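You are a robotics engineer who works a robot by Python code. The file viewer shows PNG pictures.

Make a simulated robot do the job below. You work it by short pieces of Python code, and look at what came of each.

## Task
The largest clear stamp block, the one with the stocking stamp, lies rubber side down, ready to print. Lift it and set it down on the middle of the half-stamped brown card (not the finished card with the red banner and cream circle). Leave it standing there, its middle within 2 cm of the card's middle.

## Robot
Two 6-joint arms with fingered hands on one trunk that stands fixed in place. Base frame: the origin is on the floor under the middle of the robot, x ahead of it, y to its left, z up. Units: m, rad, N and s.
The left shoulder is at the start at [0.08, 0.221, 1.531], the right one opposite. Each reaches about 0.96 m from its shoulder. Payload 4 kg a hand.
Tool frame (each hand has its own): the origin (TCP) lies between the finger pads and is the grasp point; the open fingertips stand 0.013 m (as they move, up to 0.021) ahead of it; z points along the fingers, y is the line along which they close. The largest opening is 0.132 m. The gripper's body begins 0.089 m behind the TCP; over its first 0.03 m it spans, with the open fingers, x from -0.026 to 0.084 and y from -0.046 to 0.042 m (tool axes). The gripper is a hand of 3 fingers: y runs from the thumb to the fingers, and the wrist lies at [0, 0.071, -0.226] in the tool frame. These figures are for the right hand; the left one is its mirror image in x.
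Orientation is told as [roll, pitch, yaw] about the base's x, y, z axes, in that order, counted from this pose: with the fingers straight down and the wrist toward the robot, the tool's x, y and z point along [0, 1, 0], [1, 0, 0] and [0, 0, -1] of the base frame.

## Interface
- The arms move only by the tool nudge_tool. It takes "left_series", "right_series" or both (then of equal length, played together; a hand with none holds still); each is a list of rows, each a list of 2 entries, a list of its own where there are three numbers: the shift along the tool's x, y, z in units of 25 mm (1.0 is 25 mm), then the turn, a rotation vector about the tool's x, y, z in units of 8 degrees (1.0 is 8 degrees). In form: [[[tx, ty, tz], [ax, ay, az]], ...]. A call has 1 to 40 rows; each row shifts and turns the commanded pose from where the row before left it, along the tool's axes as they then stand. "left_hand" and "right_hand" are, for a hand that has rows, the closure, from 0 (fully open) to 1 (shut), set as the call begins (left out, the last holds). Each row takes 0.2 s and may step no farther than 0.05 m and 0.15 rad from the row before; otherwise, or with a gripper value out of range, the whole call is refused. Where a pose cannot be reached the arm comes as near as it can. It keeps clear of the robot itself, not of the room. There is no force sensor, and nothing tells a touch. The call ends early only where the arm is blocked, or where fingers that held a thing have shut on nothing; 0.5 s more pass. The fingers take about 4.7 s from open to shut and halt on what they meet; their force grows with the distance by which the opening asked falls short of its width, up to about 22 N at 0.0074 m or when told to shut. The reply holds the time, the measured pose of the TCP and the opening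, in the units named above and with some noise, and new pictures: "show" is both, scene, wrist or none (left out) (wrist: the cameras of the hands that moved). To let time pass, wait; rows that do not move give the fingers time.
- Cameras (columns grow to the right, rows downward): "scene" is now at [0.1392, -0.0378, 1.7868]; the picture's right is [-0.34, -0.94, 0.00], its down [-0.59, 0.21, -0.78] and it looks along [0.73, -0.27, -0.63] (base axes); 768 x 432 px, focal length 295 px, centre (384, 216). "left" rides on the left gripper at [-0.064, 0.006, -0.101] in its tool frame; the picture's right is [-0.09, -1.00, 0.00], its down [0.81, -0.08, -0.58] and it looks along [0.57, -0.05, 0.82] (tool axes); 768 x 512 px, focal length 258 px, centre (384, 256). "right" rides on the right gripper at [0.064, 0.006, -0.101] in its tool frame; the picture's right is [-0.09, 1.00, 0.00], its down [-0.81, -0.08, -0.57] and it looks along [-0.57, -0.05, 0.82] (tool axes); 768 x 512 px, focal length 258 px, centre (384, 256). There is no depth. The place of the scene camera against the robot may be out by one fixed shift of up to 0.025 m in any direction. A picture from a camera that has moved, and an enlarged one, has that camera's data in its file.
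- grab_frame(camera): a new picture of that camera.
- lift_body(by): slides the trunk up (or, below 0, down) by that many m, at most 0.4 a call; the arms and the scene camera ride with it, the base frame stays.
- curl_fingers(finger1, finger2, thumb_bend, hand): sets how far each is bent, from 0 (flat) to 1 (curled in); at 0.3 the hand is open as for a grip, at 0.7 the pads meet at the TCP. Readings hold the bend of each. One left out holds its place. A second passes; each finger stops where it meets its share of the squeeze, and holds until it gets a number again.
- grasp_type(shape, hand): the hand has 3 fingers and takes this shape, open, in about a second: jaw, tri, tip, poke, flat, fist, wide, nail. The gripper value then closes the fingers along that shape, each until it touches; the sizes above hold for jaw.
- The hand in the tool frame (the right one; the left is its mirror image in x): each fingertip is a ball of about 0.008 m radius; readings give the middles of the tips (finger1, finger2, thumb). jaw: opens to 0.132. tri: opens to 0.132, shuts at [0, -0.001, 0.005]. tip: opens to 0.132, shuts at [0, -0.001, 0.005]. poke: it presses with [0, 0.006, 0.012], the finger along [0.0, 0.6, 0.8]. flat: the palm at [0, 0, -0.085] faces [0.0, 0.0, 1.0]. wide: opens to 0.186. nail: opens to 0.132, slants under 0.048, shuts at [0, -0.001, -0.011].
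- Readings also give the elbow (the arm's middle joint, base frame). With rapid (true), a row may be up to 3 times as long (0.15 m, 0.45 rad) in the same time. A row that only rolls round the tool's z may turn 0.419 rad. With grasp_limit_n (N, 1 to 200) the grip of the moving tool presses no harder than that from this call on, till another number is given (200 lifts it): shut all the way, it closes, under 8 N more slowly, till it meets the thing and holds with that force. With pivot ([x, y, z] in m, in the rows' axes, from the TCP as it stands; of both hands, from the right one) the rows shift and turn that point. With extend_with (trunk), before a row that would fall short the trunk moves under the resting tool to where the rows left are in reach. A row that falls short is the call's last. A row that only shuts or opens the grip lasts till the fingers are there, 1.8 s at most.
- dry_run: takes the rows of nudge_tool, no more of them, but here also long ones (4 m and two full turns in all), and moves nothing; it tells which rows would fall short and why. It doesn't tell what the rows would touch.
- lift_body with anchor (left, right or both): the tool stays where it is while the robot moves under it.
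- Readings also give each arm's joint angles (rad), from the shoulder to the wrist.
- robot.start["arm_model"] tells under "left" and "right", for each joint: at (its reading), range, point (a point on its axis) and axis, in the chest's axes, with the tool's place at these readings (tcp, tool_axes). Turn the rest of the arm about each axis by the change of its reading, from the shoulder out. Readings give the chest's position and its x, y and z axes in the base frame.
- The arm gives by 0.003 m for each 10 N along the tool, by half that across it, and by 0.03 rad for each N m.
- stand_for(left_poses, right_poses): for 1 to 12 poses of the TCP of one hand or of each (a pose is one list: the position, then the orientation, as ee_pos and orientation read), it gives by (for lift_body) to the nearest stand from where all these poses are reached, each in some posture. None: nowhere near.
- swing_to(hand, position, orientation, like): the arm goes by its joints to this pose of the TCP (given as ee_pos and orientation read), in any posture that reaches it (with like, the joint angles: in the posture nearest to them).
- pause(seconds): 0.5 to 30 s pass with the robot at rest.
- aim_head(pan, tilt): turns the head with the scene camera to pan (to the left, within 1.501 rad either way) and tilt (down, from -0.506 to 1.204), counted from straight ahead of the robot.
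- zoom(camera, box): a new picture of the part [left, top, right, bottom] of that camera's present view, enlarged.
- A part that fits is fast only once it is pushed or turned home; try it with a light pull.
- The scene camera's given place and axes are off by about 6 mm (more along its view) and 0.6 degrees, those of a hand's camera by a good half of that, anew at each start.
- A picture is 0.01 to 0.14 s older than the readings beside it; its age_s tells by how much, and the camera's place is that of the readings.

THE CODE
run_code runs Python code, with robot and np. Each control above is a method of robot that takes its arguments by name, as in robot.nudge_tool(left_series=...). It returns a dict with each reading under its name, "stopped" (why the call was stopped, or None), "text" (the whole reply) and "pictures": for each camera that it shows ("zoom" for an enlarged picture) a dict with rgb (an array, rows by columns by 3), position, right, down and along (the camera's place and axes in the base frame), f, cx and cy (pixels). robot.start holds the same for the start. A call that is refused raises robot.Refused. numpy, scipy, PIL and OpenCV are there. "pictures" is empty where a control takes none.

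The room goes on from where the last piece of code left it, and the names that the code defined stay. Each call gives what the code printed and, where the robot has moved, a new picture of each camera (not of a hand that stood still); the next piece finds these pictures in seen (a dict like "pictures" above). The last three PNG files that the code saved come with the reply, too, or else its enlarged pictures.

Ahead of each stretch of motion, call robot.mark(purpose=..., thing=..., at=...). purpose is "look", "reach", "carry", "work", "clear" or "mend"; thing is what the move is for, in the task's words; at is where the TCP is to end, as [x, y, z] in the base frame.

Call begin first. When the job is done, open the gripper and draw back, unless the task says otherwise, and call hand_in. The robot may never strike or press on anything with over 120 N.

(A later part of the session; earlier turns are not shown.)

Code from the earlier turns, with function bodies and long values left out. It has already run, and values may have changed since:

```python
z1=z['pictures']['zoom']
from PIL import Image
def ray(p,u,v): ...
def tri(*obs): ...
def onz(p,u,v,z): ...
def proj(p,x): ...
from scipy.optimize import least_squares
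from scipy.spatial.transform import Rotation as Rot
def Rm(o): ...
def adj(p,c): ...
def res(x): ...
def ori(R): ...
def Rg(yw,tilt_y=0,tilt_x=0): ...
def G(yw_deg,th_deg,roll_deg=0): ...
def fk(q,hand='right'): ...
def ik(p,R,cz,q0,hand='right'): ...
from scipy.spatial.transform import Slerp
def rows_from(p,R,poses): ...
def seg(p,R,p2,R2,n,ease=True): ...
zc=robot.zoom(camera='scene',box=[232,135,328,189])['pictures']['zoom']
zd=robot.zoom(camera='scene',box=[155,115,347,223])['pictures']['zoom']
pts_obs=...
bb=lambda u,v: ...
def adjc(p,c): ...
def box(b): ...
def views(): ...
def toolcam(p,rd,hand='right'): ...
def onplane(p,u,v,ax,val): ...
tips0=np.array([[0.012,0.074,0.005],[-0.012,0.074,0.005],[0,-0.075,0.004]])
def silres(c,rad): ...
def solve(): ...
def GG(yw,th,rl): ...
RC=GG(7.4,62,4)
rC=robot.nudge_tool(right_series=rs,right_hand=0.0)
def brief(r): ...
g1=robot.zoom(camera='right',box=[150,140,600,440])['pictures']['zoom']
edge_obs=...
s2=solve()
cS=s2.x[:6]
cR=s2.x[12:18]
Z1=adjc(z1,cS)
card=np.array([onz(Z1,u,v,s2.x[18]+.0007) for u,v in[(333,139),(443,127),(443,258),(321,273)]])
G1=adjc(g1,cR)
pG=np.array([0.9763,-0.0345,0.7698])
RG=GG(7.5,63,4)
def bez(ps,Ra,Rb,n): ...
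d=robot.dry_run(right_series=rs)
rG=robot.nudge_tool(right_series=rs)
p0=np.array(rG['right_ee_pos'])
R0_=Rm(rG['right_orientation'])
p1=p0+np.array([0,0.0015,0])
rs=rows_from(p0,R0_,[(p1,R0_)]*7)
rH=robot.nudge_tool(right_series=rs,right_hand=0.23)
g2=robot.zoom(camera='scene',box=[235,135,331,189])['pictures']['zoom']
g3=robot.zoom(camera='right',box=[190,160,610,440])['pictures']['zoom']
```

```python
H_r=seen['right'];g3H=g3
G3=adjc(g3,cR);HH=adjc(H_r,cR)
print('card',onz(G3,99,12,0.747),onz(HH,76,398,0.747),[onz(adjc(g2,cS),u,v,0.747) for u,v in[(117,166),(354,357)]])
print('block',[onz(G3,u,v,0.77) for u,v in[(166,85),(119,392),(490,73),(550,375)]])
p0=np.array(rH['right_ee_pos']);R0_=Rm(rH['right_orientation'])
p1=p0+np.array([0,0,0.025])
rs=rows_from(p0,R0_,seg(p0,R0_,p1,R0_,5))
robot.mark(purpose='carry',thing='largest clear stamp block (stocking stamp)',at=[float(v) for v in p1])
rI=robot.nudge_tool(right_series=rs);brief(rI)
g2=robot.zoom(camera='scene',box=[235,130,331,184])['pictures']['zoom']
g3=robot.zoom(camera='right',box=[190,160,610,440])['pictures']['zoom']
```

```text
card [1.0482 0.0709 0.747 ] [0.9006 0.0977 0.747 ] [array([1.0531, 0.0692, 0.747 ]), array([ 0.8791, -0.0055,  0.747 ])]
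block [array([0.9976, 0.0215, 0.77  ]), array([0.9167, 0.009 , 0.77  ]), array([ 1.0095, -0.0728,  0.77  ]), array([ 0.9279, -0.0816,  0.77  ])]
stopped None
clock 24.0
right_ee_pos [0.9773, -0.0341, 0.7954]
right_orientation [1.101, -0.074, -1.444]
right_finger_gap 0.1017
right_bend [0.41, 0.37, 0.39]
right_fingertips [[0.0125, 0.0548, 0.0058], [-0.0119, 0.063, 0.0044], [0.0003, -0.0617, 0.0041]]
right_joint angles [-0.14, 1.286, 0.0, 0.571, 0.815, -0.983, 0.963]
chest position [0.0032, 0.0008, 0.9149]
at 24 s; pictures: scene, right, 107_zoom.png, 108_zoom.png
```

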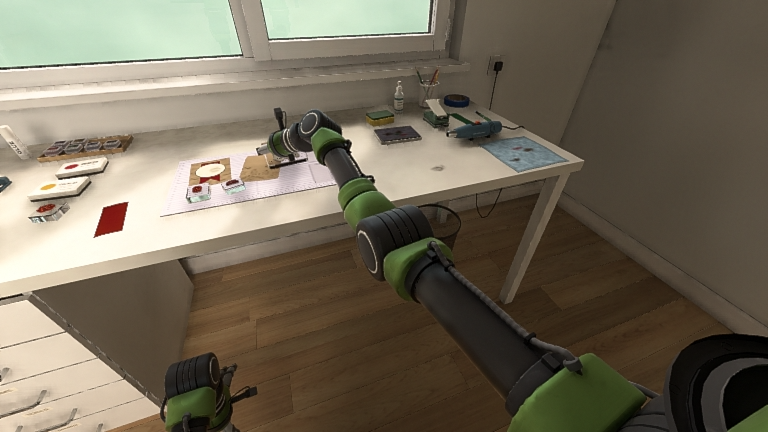

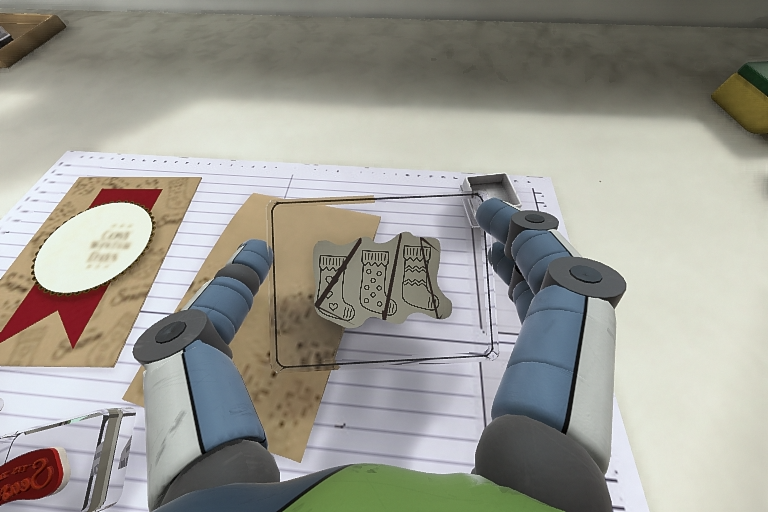

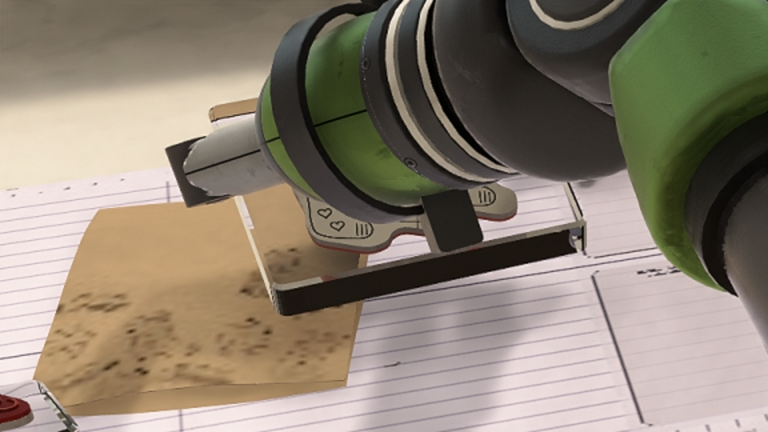

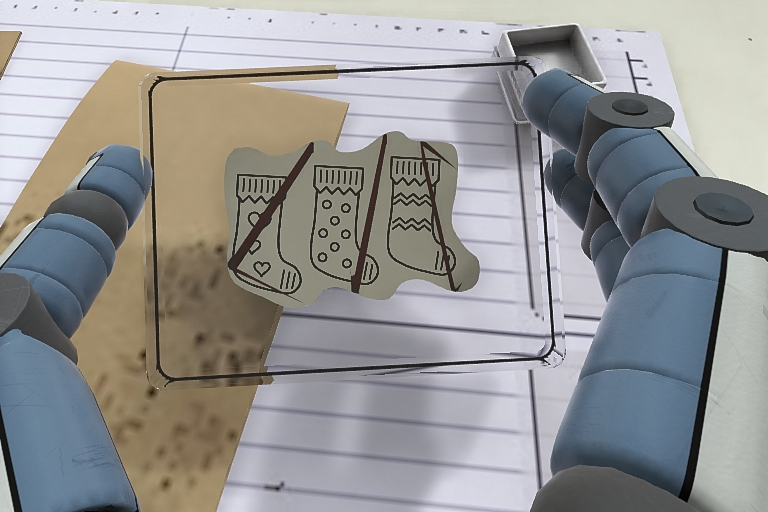

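```python
Lb,Wb,Tb=0.1106,0.0827,0.017
def edges6(x):
    R=Rot.from_euler('xyz',x[3:]).as_matrix();c=lambda i,j,k:x[:3]+R@np.array([i*Wb/2,j*Lb/2,k*Tb/2])
    E={}
    for nm,k in(('T',1),('B',-1)):
        E['F'+nm]=(c(1,1,k),c(1,-1,k));E['N'+nm]=(c(-1,1,k),c(-1,-1,k));E['L'+nm]=(c(1,1,k),c(-1,1,k));E['R'+nm]=(c(1,-1,k),c(-1,-1,k))
    return E
def fit6(obs,x0):
    def f(x):
        E=edges6(x);r=[]
        for c,e,u,v in obs:
            a,b=proj(c,E[e][0]),proj(c,E[e][1]);d=(b-a)/np.linalg.norm(b-a);r.append(d[0]*(v-a[1])-d[1]*(u-a[0]))
        return r
    s=least_squares(f,x0,x_scale=[.01]*3+[.1]*3);print(s.x[:3],np.degrees(s.x[3:]),s.fun.round(1));return s.x
G3=adjc(g3,cR);G2=adjc(g2,cS)
xb=fit6([(G3,'FT',180,71),(G3,'FT',330,65),(G3,'LT',139,100),(G3,'LT',146,360),(G3,'NT',190,389),(G3,'NT',500,370),(G3,'RT',565,340),(G3,'RT',556,240),
 (G2,'NT',295,288),(G2,'NT',560,229),(G2,'NB',295,315),(G2,'NB',560,255),(G2,'FT',225,103),(G2,'FT',255,97),(G2,'LT',235,200),(G2,'LT',266,280),(G2,'RT',570,185)],np.r_[0.97,-0.036,0.78,0,-0.4,0.13])
print(edges6(xb)['NB'],edges6(xb)['FB'])
Rb=Rot.from_euler('xyz',xb[3:]).as_matrix();RI=Rm(rI['right_orientation'])
for t in rI['right_fingertips']:
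    w=np.array(rI['right_ee_pos'])+RI@np.array(t);print(w,Rb.T@(w-xb[:3]))
I_r=adjc(seen['right'],cR)
print('flap FL',tri((G3,116,61),(G2,98,209)),'NL',tri((I_r,123,397),(G2,34,379)),'NR',tri((I_r,302,462),(G2,346,384)))
g4=robot.zoom(camera='scene',box=[225,150,297,190])['pictures']['zoom']
```

```text
[ 0.9671 -0.0356  0.7814] [ -0.9396 -26.8633   7.4812] [-3.2 -2.1 -3.3 -0.6  4.4 -0.9 -2.7  0.8  2.2  2.2 -0.9 -0.8 -0.  -0.2
  4.   0.9  2.5]
(array([0.9275, 0.0148, 0.7543]), array([ 0.9411, -0.0949,  0.756 ])) (array([1.0007, 0.0244, 0.7917]), array([ 1.0143, -0.0853,  0.7933]))
[ 0.9949 -0.0863  0.8079] [ 0.0307 -0.0541  0.0133]
[ 0.9839 -0.0975  0.7875] [ 0.0104 -0.0636  0.0005]
[0.9733 0.0273 0.7893] [0.0163 0.0615 0.0015]
flap FL (array([1.0469, 0.0747, 0.7489]), [np.float64(0.0007143730639603764), np.float64(0.0007143730639604607)]) NL (array([0.9026, 0.0912, 0.7587]), [np.float64(0.0013605369818378082), np.float64(0.0013605369818379287)]) NR (array([ 0.8828, -0.0044,  0.75  ]), [np.float64(0.00035570369403483716), np.float64(0.0003557036940348185)])
at 25 s; pictures: 110_zoom.png
```

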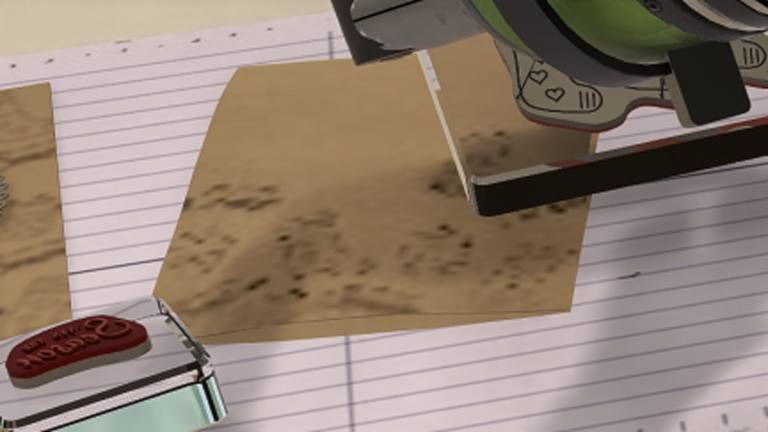

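```python
h1=robot.zoom(camera='right',box=[60,300,378,512])['pictures']['zoom']
h2=robot.zoom(camera='scene',box=[232,135,328,189])['pictures']['zoom']
Image.fromarray(np.vstack([zc['rgb'],h2['rgb']])).resize((1152,1296),Image.LANCZOS).save('cmp.png')
Image.fromarray(h1['rgb']).save('h1.png')
```

```text
at 25 s; pictures: cmp.png, h1.png
```

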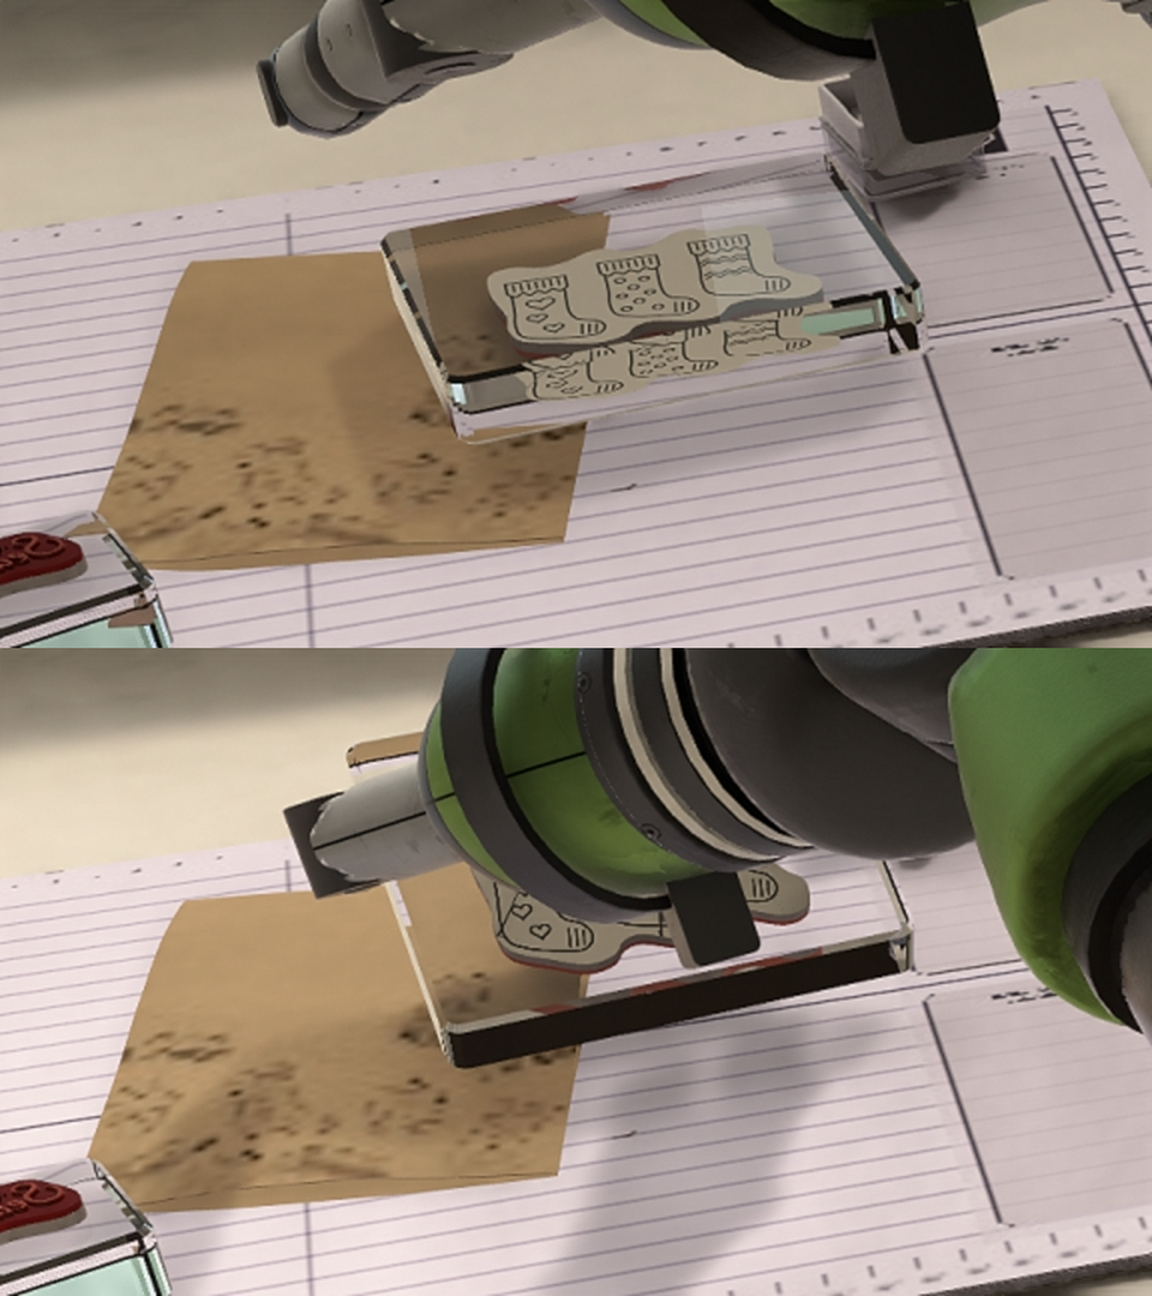

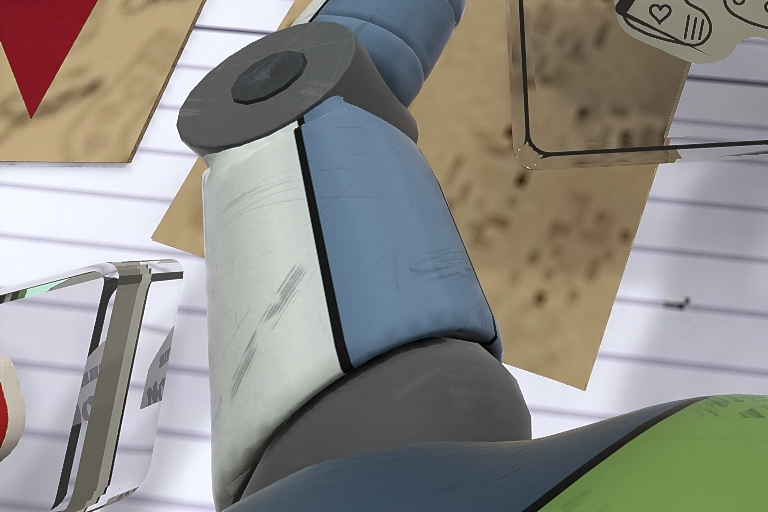

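```python
rr=robot.zoom(camera='right',box=[190,160,610,440]);g3b=rr['pictures']['zoom'];print(rr['text'],rr.keys())
g2b=robot.zoom(camera='scene',box=[235,130,331,184])['pictures']['zoom']
import cv2
gr=lambda p:cv2.cvtColor(p['rgb'],cv2.COLOR_RGB2GRAY)
Image.fromarray(np.vstack([np.dstack([gr(g3),gr(g3b),gr(g3b)]),np.dstack([gr(g2),gr(g2b),gr(g2b)])])).save('d.png')
```

```text
1.83 times; it has an f, cx and cy of its own dict_keys(['stopped', 'text', '1.83 times; it has an f, cx and cy of its own', 'pictures'])
at 25 s; pictures: d.png
```

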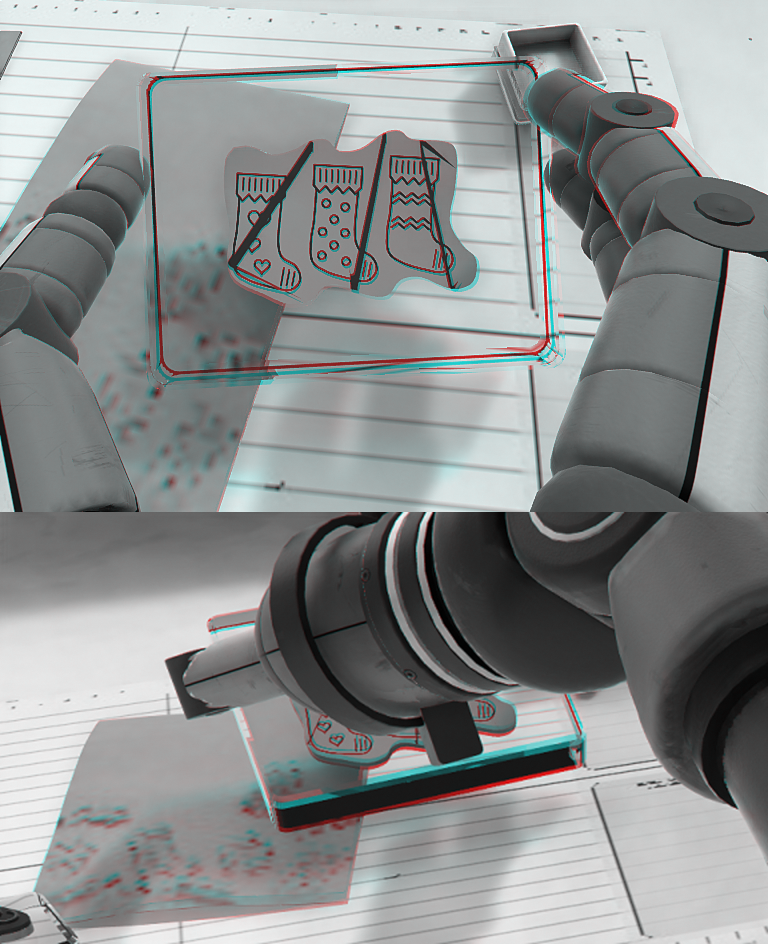

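```python
robot.mark(purpose='mend',thing='largest clear stamp block (stocking stamp)',at=[float(v) for v in rI['right_ee_pos']])
rJ=robot.nudge_tool(right_series=[[[0,0,0],[0,0,0]]],right_hand=0.45);brief(rJ)
g2=robot.zoom(camera='scene',box=[235,130,331,184])['pictures']['zoom']
g3=robot.zoom(camera='right',box=[190,160,610,440])['pictures']['zoom']
```

```text
stopped None
clock 26.0
right_ee_pos [0.9767, -0.0344, 0.7948]
right_orientation [1.101, -0.074, -1.444]
right_finger_gap 0.1007
right_bend [0.41, 0.37, 0.4]
right_fingertips [[0.0125, 0.0548, 0.0058], [-0.0119, 0.063, 0.0044], [0.0003, -0.0601, 0.0032]]
right_joint angles [-0.14, 1.286, 0.0, 0.571, 0.817, -0.984, 0.963]
chest position [0.0032, 0.0008, 0.9149]
at 26 s; pictures: scene, 116_zoom.png, 117_zoom.png
```

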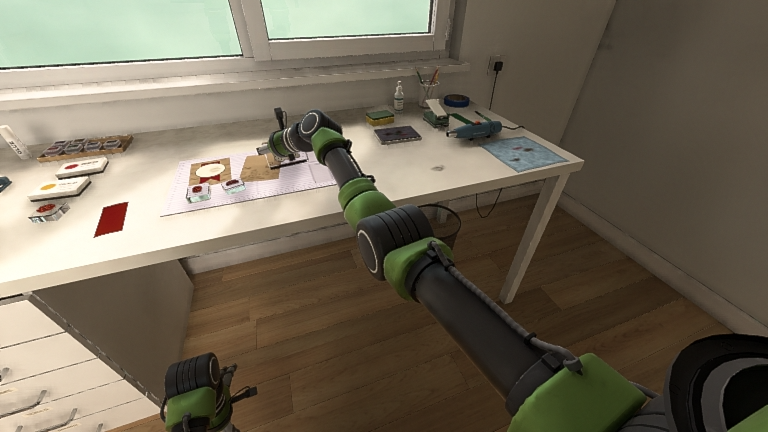

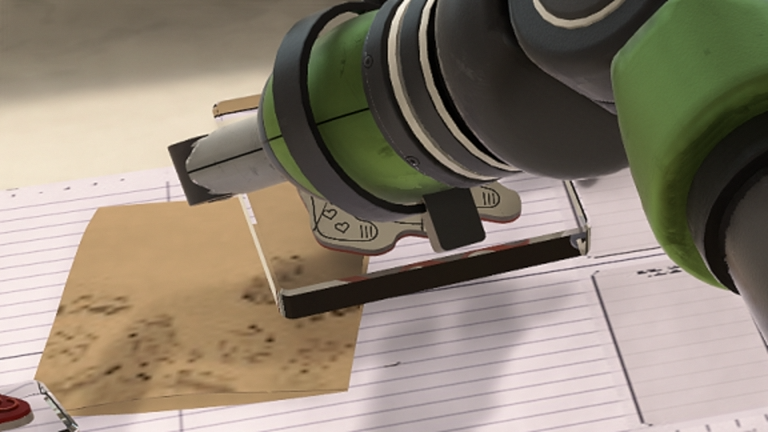

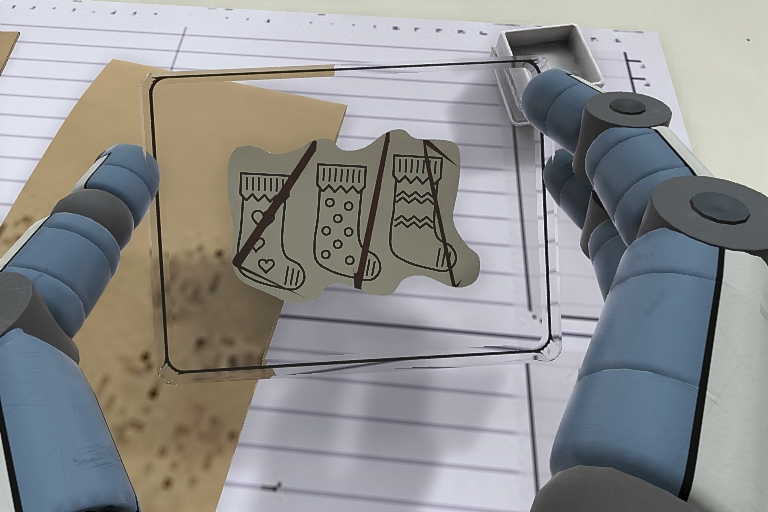

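```python
g3J=g3
p0=np.array(rJ['right_ee_pos']);R0_=Rm(rJ['right_orientation'])
p1=p0+np.array([0,0,0.022])
rs=rows_from(p0,R0_,seg(p0,R0_,p1,R0_,4))
robot.mark(purpose='carry',thing='largest clear stamp block (stocking stamp)',at=[float(v) for v in p1])
rK=robot.nudge_tool(right_series=rs);brief(rK)
g2=robot.zoom(camera='scene',box=[235,130,331,184])['pictures']['zoom']
g3=robot.zoom(camera='right',box=[190,160,610,440])['pictures']['zoom']
```

```text
stopped None
clock 27.1
right_ee_pos [0.9776, -0.0348, 0.8163]
right_orientation [1.101, -0.074, -1.444]
right_finger_gap 0.1007
right_bend [0.41, 0.37, 0.4]
right_fingertips [[0.0125, 0.0548, 0.0058], [-0.0119, 0.063, 0.0044], [0.0003, -0.0601, 0.0032]]
right_joint angles [-0.138, 1.319, 0.0, 0.562, 0.805, -1.002, 0.984]
chest position [0.0031, 0.0008, 0.9149]
at 27 s; pictures: scene, right, 120_zoom.png, 121_zoom.png
```

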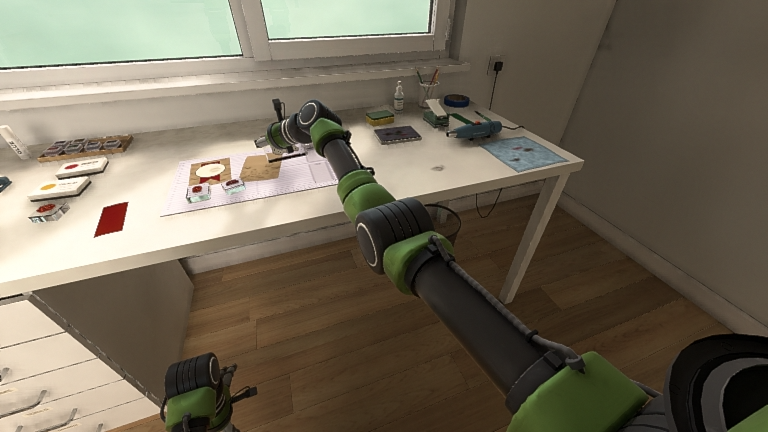

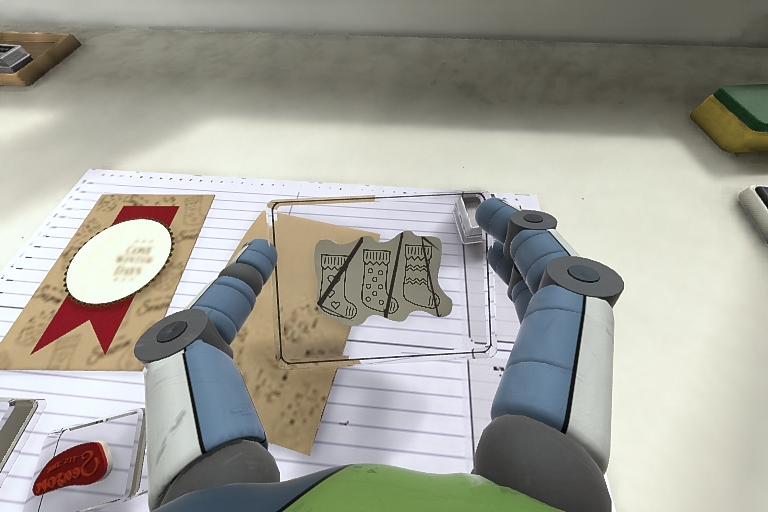

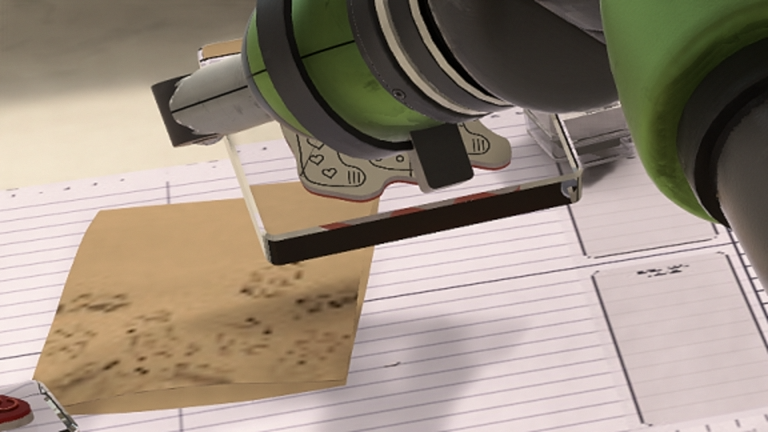

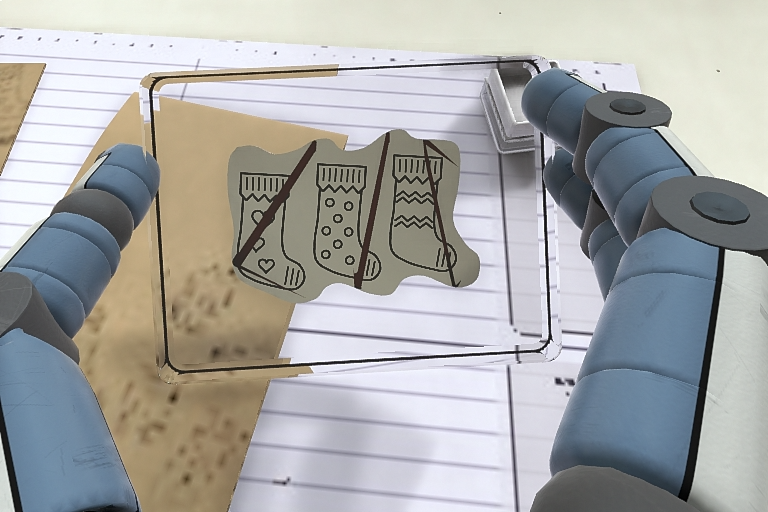

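```python
G3=adjc(g3,cR);G2=adjc(g2,cS)
xb=fit6([(G3,'FT',180,71),(G3,'FT',330,64),(G3,'LT',140,100),(G3,'LT',157,360),(G3,'NT',190,384),(G3,'NT',500,364),(G3,'RT',561,330),(G3,'RT',556,240),
 (G2,'NT',280,236),(G2,'NT',555,182),(G2,'NB',285,263),(G2,'NB',560,206),(G2,'FT',212,44),(G2,'FT',238,40),(G2,'LT',224,142),(G2,'LT',256,228),(G2,'RT',562,118)],np.r_[0.97,-0.036,0.80,0,-0.5,0.13])
print(edges6(xb)['NB'])
Rb=Rot.from_euler('xyz',xb[3:]).as_matrix();RK=Rm(rK['right_orientation']);pK=np.array(rK['right_ee_pos'])
tw=[pK+RK@np.array(t) for t in rK['right_fingertips']]
for w in tw: print(w,Rb.T@(w-xb[:3]))
cf=np.array([onz(G2,96,208,0.7475),onz(G2,348,389,0.7475)]);print('card',cf,cf.mean(0),onz(adjc(g3J,cR),112,59,0.7475))
print('card before',np.array([onz(adjc(zc,cS),127,175,0.7475),onz(adjc(zc,cS),376,360,0.7475)]))
for th in(63,64,65):
    for x in(0.972,0.975):
        print(th,x,ik(np.array([x,0.034,0.770]),GG(-1,th,4.2),0.915,rK['right_joint angles'])[:2])
```

```text
[ 0.9697 -0.037   0.801 ] [ -0.122  -29.8634   7.6005] [-2.6 -3.1 -1.5 -2.8  4.2 -0.1 -1.7  0.4  0.1  2.9 -1.1  0.   0.2  0.8
  5.   2.8 -1. ]
(array([0.9311, 0.0136, 0.7729]), array([ 0.9456, -0.0961,  0.7731]))
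[ 0.9952 -0.087   0.8288] [ 0.0301 -0.053   0.0148]
[ 0.9842 -0.0982  0.8084] [ 0.0092 -0.0626  0.0032]
[0.973  0.0249 0.8107] [0.0148 0.061  0.0028]
card [[ 1.0526  0.0764  0.7475]
 [ 0.8841 -0.0042  0.7475]] [0.9684 0.0361 0.7475] [1.0485 0.0754 0.7475]
card before [[ 1.0467  0.074   0.7475]
 [ 0.8768 -0.005   0.7475]]
63 0.972 (array([-0.2753,  1.3454,  0.    ,  0.3617,  0.6624, -0.6921,  1.1046]), np.float64(2.8101305190729236e-10))
63 0.975 (array([-0.2742,  1.4167,  0.    ,  0.2117,  0.7298, -0.6311,  1.0193]), np.float64(0.0007752392906600098))
64 0.972 (array([-0.2757,  1.3167,  0.    ,  0.4113,  0.656 , -0.6965,  1.1066]), np.float64(2.3498212743495125e-08))
64 0.975 (array([-0.2745,  1.3701,  0.    ,  0.3   ,  0.7029, -0.6521,  1.0468]), np.float64(9.72529531917579e-11))
65 0.972 (array([-0.276 ,  1.2936,  0.    ,  0.4491,  0.6543, -0.696 ,  1.1026]), np.float64(5.851821119224075e-10))
65 0.975 (array([-0.2749,  1.3328,  0.    ,  0.3675,  0.6882, -0.6635,  1.0592]), np.float64(3.7983312196123625e-11))
at 27 s; pictures: none, as the robot has not moved
```

```python
RP=GG(-1,65,4.2);pT=np.array([0.959,0.037,0.7935]);pP=np.array([0.974,0.0367,0.771])
poses=bez([pK,np.array([0.963,0.02,0.821]),np.array([0.959,0.037,0.822]),pT],RK,RP,10)
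rs=rows_from(pK,RK,poses)
d=robot.dry_run(right_series=rows_from(pK,RK,poses+[(pP,RP)]));print(d['text'])
if 'short' not in d['text']:
    robot.mark(purpose='carry',thing='largest clear stamp block (stocking stamp)',at=[float(v) for v in pP])
    rT=robot.nudge_tool(right_series=rs);brief(rT);print(ori(RP))
    g2=robot.zoom(camera='scene',box=[215,135,311,189])['pictures']['zoom']
```

```text
every row is in reach
right fingertips at the last pose, as now bent (base frame): [[0.983, -0.017, 0.784], [0.972, -0.027, 0.763], [0.978, 0.097, 0.765]]
stopped None
clock 29.4
right_ee_pos [0.958, 0.0386, 0.794]
right_orientation [1.13, -0.076, -1.589]
right_finger_gap 0.1012
right_bend [0.41, 0.37, 0.4]
right_fingertips [[0.0125, 0.0548, 0.0058], [-0.0119, 0.063, 0.0044], [0.0003, -0.0601, 0.0032]]
right_joint angles [-0.29, 1.208, 0.0, 0.712, 0.534, -0.836, 1.262]
chest position [0.0031, 0.0011, 0.9149]
[ 1.1345 -0.0733 -1.5882]
at 29 s; pictures: scene, right, 125_zoom.png
```

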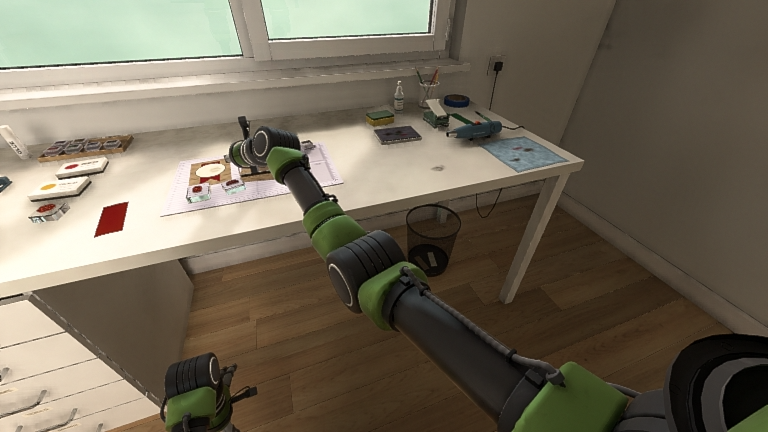

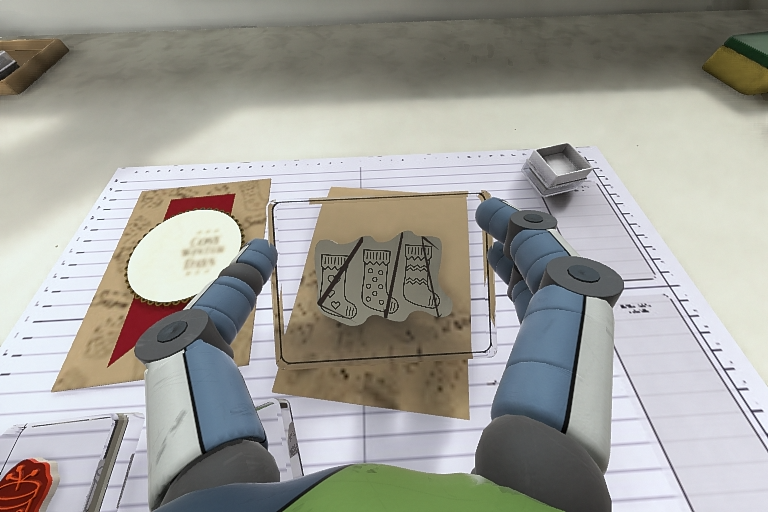

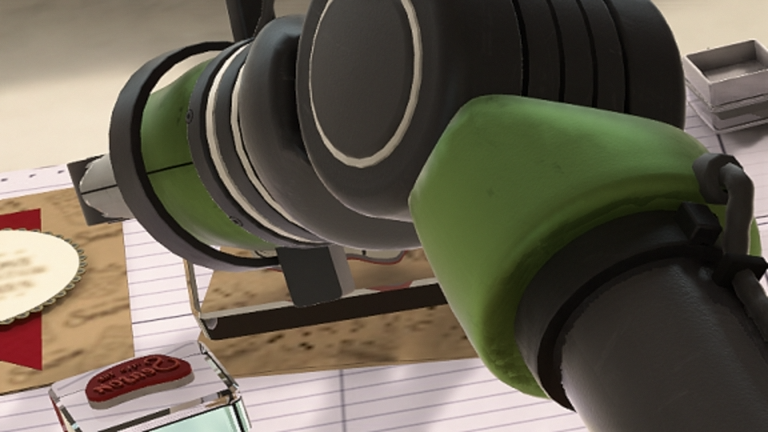

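```python
T_r=adjc(seen['right'],cR);print('card',[onz(T_r,u,v,0.7475) for u,v in[(331,186),(469,419),(272,391)]])
p0=np.array(rT['right_ee_pos']);R0_=Rm(rT['right_orientation'])
def piv(a):
    r=lambda a,v:np.array([v[0]*np.cos(a)-v[1]*np.sin(a),v[0]*np.sin(a)+v[1]*np.cos(a)])
    a=np.radians(a);a1=np.radians(18.6)
    return r(a,(.0533,.0115)) if a>=a1 else r(a1,(.0533,.0115))-r(a1,(.034,.018))+r(a,(.034,.018))
pE=np.array([0.973,0.0375,0.7708]);angs=[30,27,23,19,14,9,4,0];poses=[]
for i,a in enumerate(angs):
    dv=piv(a)-piv(0);k=1-(i+1)/len(angs)
    poses.append((pE+np.array([dv[0],0.001*k,dv[1]+0.001*k]),R0_))
print(np.array([p for p,_ in poses]))
rs=rows_from(p0,R0_,poses);d=robot.dry_run(right_series=rs);print(d['text'])
if 'short' not in d['text']:
    robot.mark(purpose='carry',thing='largest clear stamp block (stocking stamp)',at=[float(v) for v in pE])
    rE=robot.nudge_tool(right_series=rs,right_hand=0.30,grasp_limit_n=8);brief(rE)
    g2=robot.zoom(camera='scene',box=[215,135,311,189])['pictures']['zoom']
    g3=robot.zoom(camera='right',box=[190,160,610,440])['pictures']['zoom']
```

```text
card [array([1.0487, 0.0737, 0.7475]), array([ 0.8826, -0.0035,  0.7475]), array([0.901 , 0.0985, 0.7475])]
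[[0.959  0.0384 0.7903]
 [0.9609 0.0382 0.788 ]
 [0.9632 0.0381 0.7848]
 [0.9653 0.038  0.7815]
 [0.9676 0.0379 0.7789]
 [0.9698 0.0377 0.7761]
 [0.9717 0.0376 0.7733]
 [0.973  0.0375 0.7708]]
every row is in reach
right fingertips at the last pose, as now bent (base frame): [[0.983, -0.018, 0.783], [0.972, -0.027, 0.762], [0.978, 0.096, 0.765]]
stopped None
clock 31.3
right_ee_pos [0.9746, 0.0372, 0.7711]
right_orientation [1.129, -0.076, -1.59]
right_finger_gap 0.1001
right_bend [0.44, 0.36, 0.4]
right_fingertips [[0.0119, 0.0507, 0.0076], [-0.013, 0.065, 0.0038], [-0.0004, -0.0589, 0.0039]]
right_joint angles [-0.281, 1.286, 0.0, 0.478, 0.628, -0.712, 1.134]
chest position [0.0038, -0.0001, 0.9145]
at 31 s; pictures: scene, right, 129_zoom.png, 130_zoom.png
```

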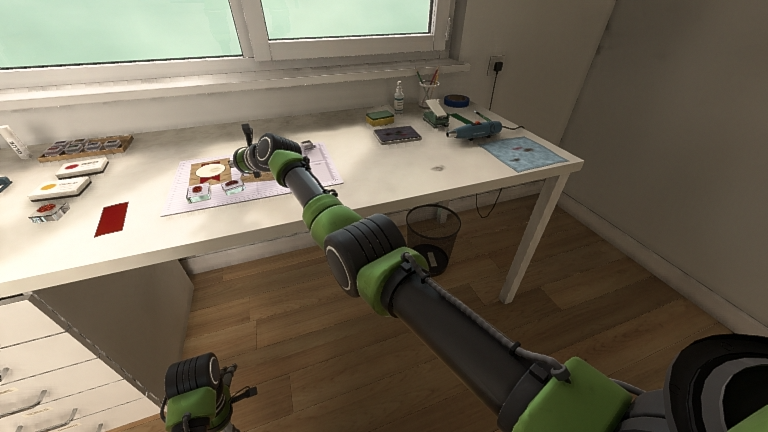

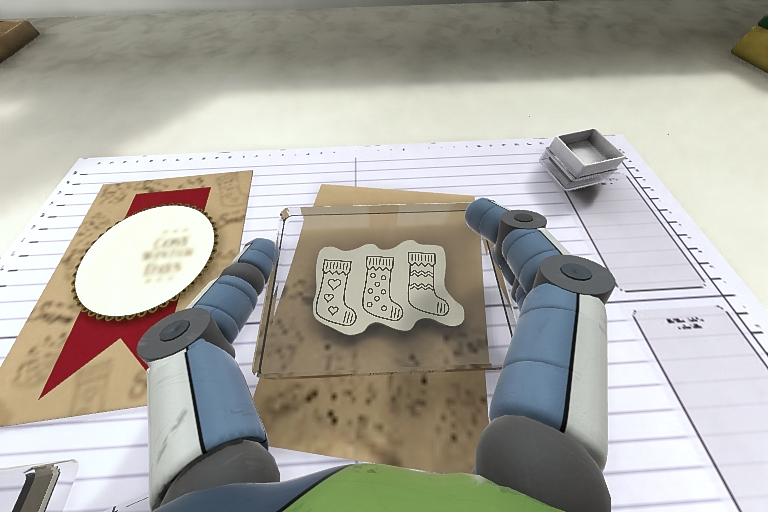

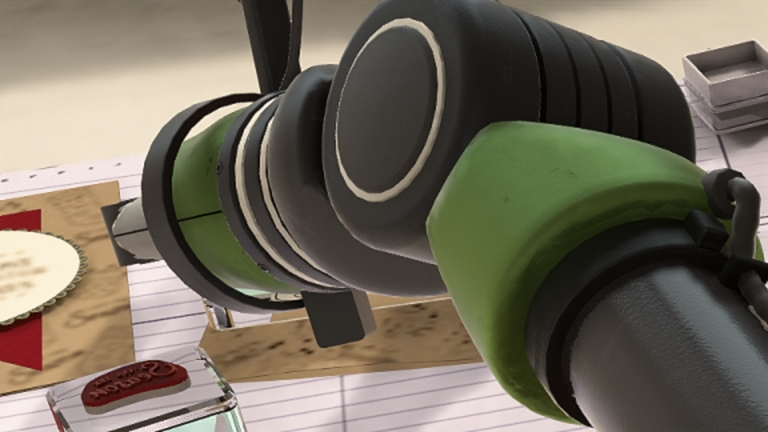

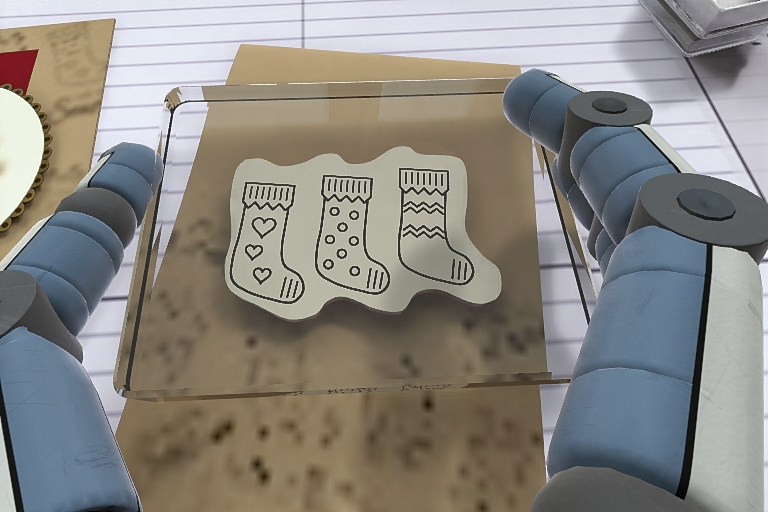

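```python
G3=adjc(g3,cR);E_r=adjc(seen['right'],cR)
cFL=onz(G3,240,44,0.7475);cFR=onz(G3,520,66,0.7475);nr=[onz(E_r,u,v,0.7475) for u,v in[(275,447),(465,474)]]
print(cFL,cFR,nr,np.linalg.norm(cFL-cFR))
ey=(cFL-cFR)/np.linalg.norm(cFL-cFR);ex=np.array([ey[1],-ey[0],0]);cc=(cFL+cFR)/2-0.074*ex;print('card centre',cc,np.degrees(np.arctan2(ex[1],ex[0])))
a=onz(G3,165,89,0.7705);b=onz(G3,111,394,0.7705);print(a,b,np.linalg.norm(a-b),onz(G3,500,78,0.7705),onz(G3,560,378,0.7705))
bx=(a-b)/np.linalg.norm(a-b);bc=(a+b)/2+0.0553*np.array([bx[1],-bx[0],0]);print('block centre',bc,np.linalg.norm((bc-cc)[:2]))
```

```text
[1.0431 0.0738 0.7475] [ 1.0251 -0.0298  0.7475] [array([0.8949, 0.0837, 0.7475]), array([0.8819, 0.0074, 0.7475])] 0.10520474649852339
card centre [0.9612 0.0347 0.7475] -9.844025804984625
[1.0025 0.0884 0.7705] [0.9201 0.0881 0.7705] 0.0823567305226493 [ 1.0002 -0.0111  0.7705] [ 0.9177 -0.0063  0.7705]
block centre [0.9615 0.033  0.7705] 0.00173661079835224
at 31 s; pictures: none, as the robot has not moved
```

```python
p0=np.array(rE['right_ee_pos']);R0_=Rm(rE['right_orientation']);pF=np.array([0.86,0.015,0.89])
robot.mark(purpose='clear',thing='largest clear stamp block (stocking stamp)',at=[float(v) for v in pF])
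rO=robot.nudge_tool(right_series=[[[0,0,0],[0,0,0]]],right_hand=0.0);brief(rO)
if rO['right_finger_gap']>0.128 and rO['stopped'] is None:
    rs=rows_from(p0,R0_,bez([p0,p0+np.array([-0.008,0,0.06]),p0+np.array([-0.05,-0.005,0.095]),pF],R0_,R0_,10))
    d=robot.dry_run(right_series=rs);print(d['text'])
    if 'short' not in d['text']:
        rF=robot.nudge_tool(right_series=rs);brief(rF)
        k1=robot.zoom(camera='scene',box=[155,115,347,223])['pictures']['zoom']
        k2=robot.zoom(camera='right',box=[190,130,550,370])['pictures']['zoom']
```

```text
stopped None
clock 32.5
right_ee_pos [0.9742, 0.0375, 0.7706]
right_orientation [1.13, -0.075, -1.589]
right_finger_gap 0.132
right_bend [0.3, 0.3, 0.3]
right_fingertips [[0.0117, 0.0727, 0.0064], [-0.0121, 0.0749, 0.005], [-0.0001, -0.0741, 0.0047]]
right_joint angles [-0.281, 1.292, 0.0, 0.466, 0.635, -0.707, 1.126]
chest position [0.0041, 0.0, 0.9145]
every row is in reach
right fingertips at the last pose, as now bent (base frame): [[0.868, -0.059, 0.903], [0.857, -0.062, 0.882], [0.864, 0.087, 0.882]]
stopped None
clock 35.7
right_ee_pos [0.8606, 0.0127, 0.8903]
right_orientation [1.13, -0.075, -1.589]
right_finger_gap 0.1321
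right_bend [0.3, 0.3, 0.3]
right_fingertips [[0.0114, 0.0743, 0.0054], [-0.0124, 0.0743, 0.0041], [-0.0002, -0.0755, 0.0043]]
right_joint angles [-0.295, 1.049, 0.0, 1.374, 0.4, -1.286, 1.525]
chest position [0.0038, -0.0001, 0.9145]
at 36 s; pictures: scene, right, 135_zoom.png, 136_zoom.png
```

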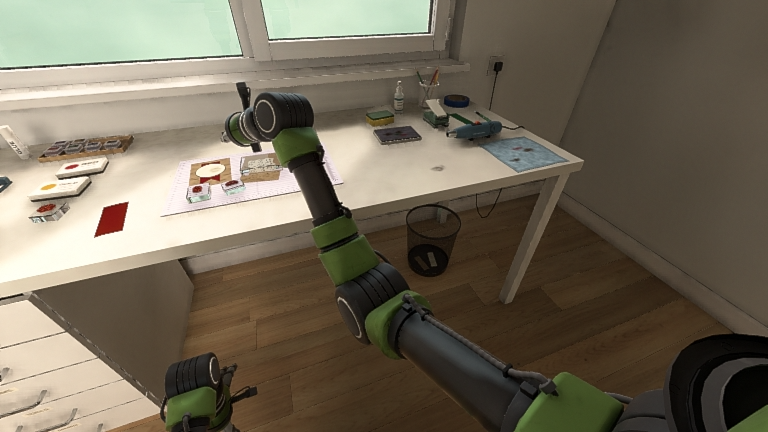

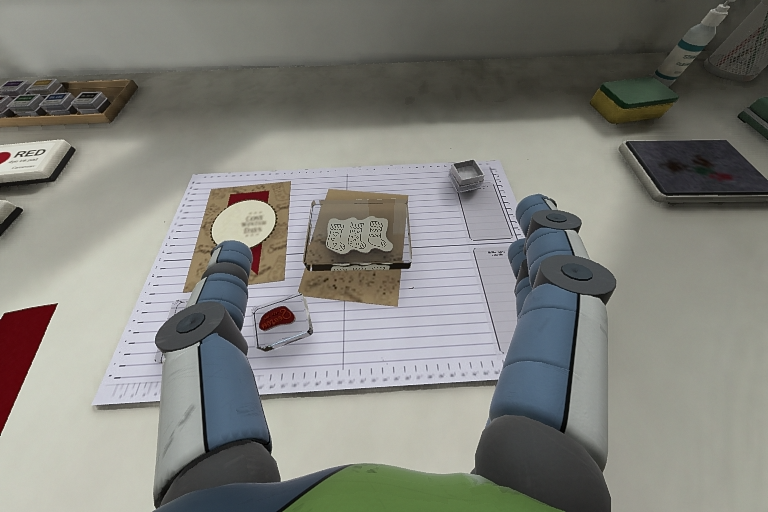

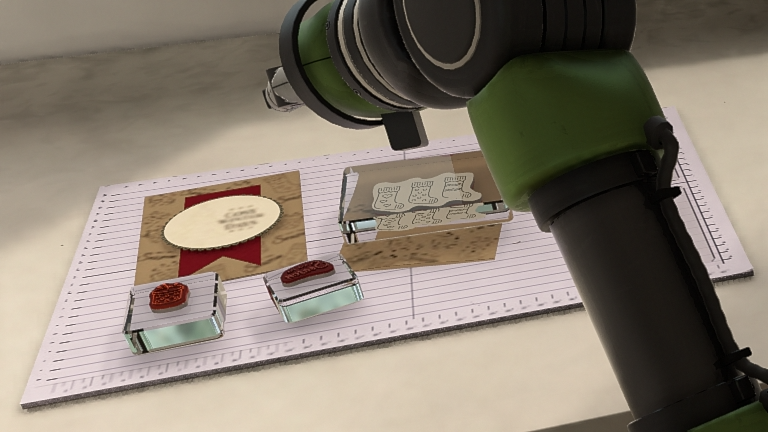

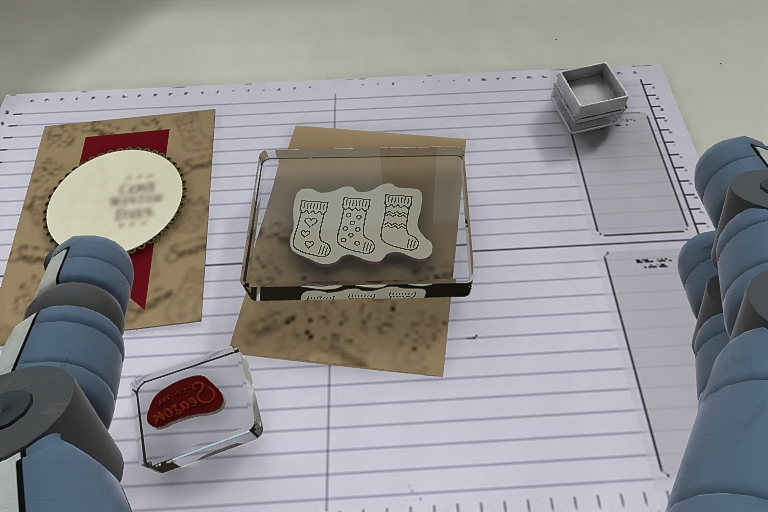

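```python
K2=adjc(k2,cR)
c=np.array([onz(K2,u,v,0.7475) for u,v in[(295,126),(466,139),(443,376),(229,352)]]);b=np.array([onz(K2,u,v,0.7705) for u,v in[(258,149),(465,146),(475,282),(239,287)]])
print(c,b,c.mean(0),b.mean(0),np.linalg.norm((c.mean(0)-b.mean(0))[:2]),'card moved',np.linalg.norm((c.mean(0)-card.mean(0))[:2]))
print('small block moved',onz(adjc(k1,cS),307,272,0.767)-onz(adjc(zd,cS),309,269,0.767))
```

```text
[[ 1.0416  0.0739  0.7475]
 [ 1.0242 -0.0292  0.7475]
 [ 0.8783 -0.0032  0.7475]
 [ 0.8964  0.0985  0.7475]] [[ 1.0033  0.0875  0.7705]
 [ 0.9981 -0.0243  0.7705]
 [ 0.9149 -0.0203  0.7705]
 [ 0.9191  0.0894  0.7705]] [0.9601 0.035  0.7475] [0.9588 0.0331 0.7705] 0.002316089164374582 card moved 0.0027706988405048105
small block moved [-0.0035  0.0012  0.    ]
at 36 s; pictures: none, as the robot has not moved
```

Request:
hand_in()

```text
Handed in.
```

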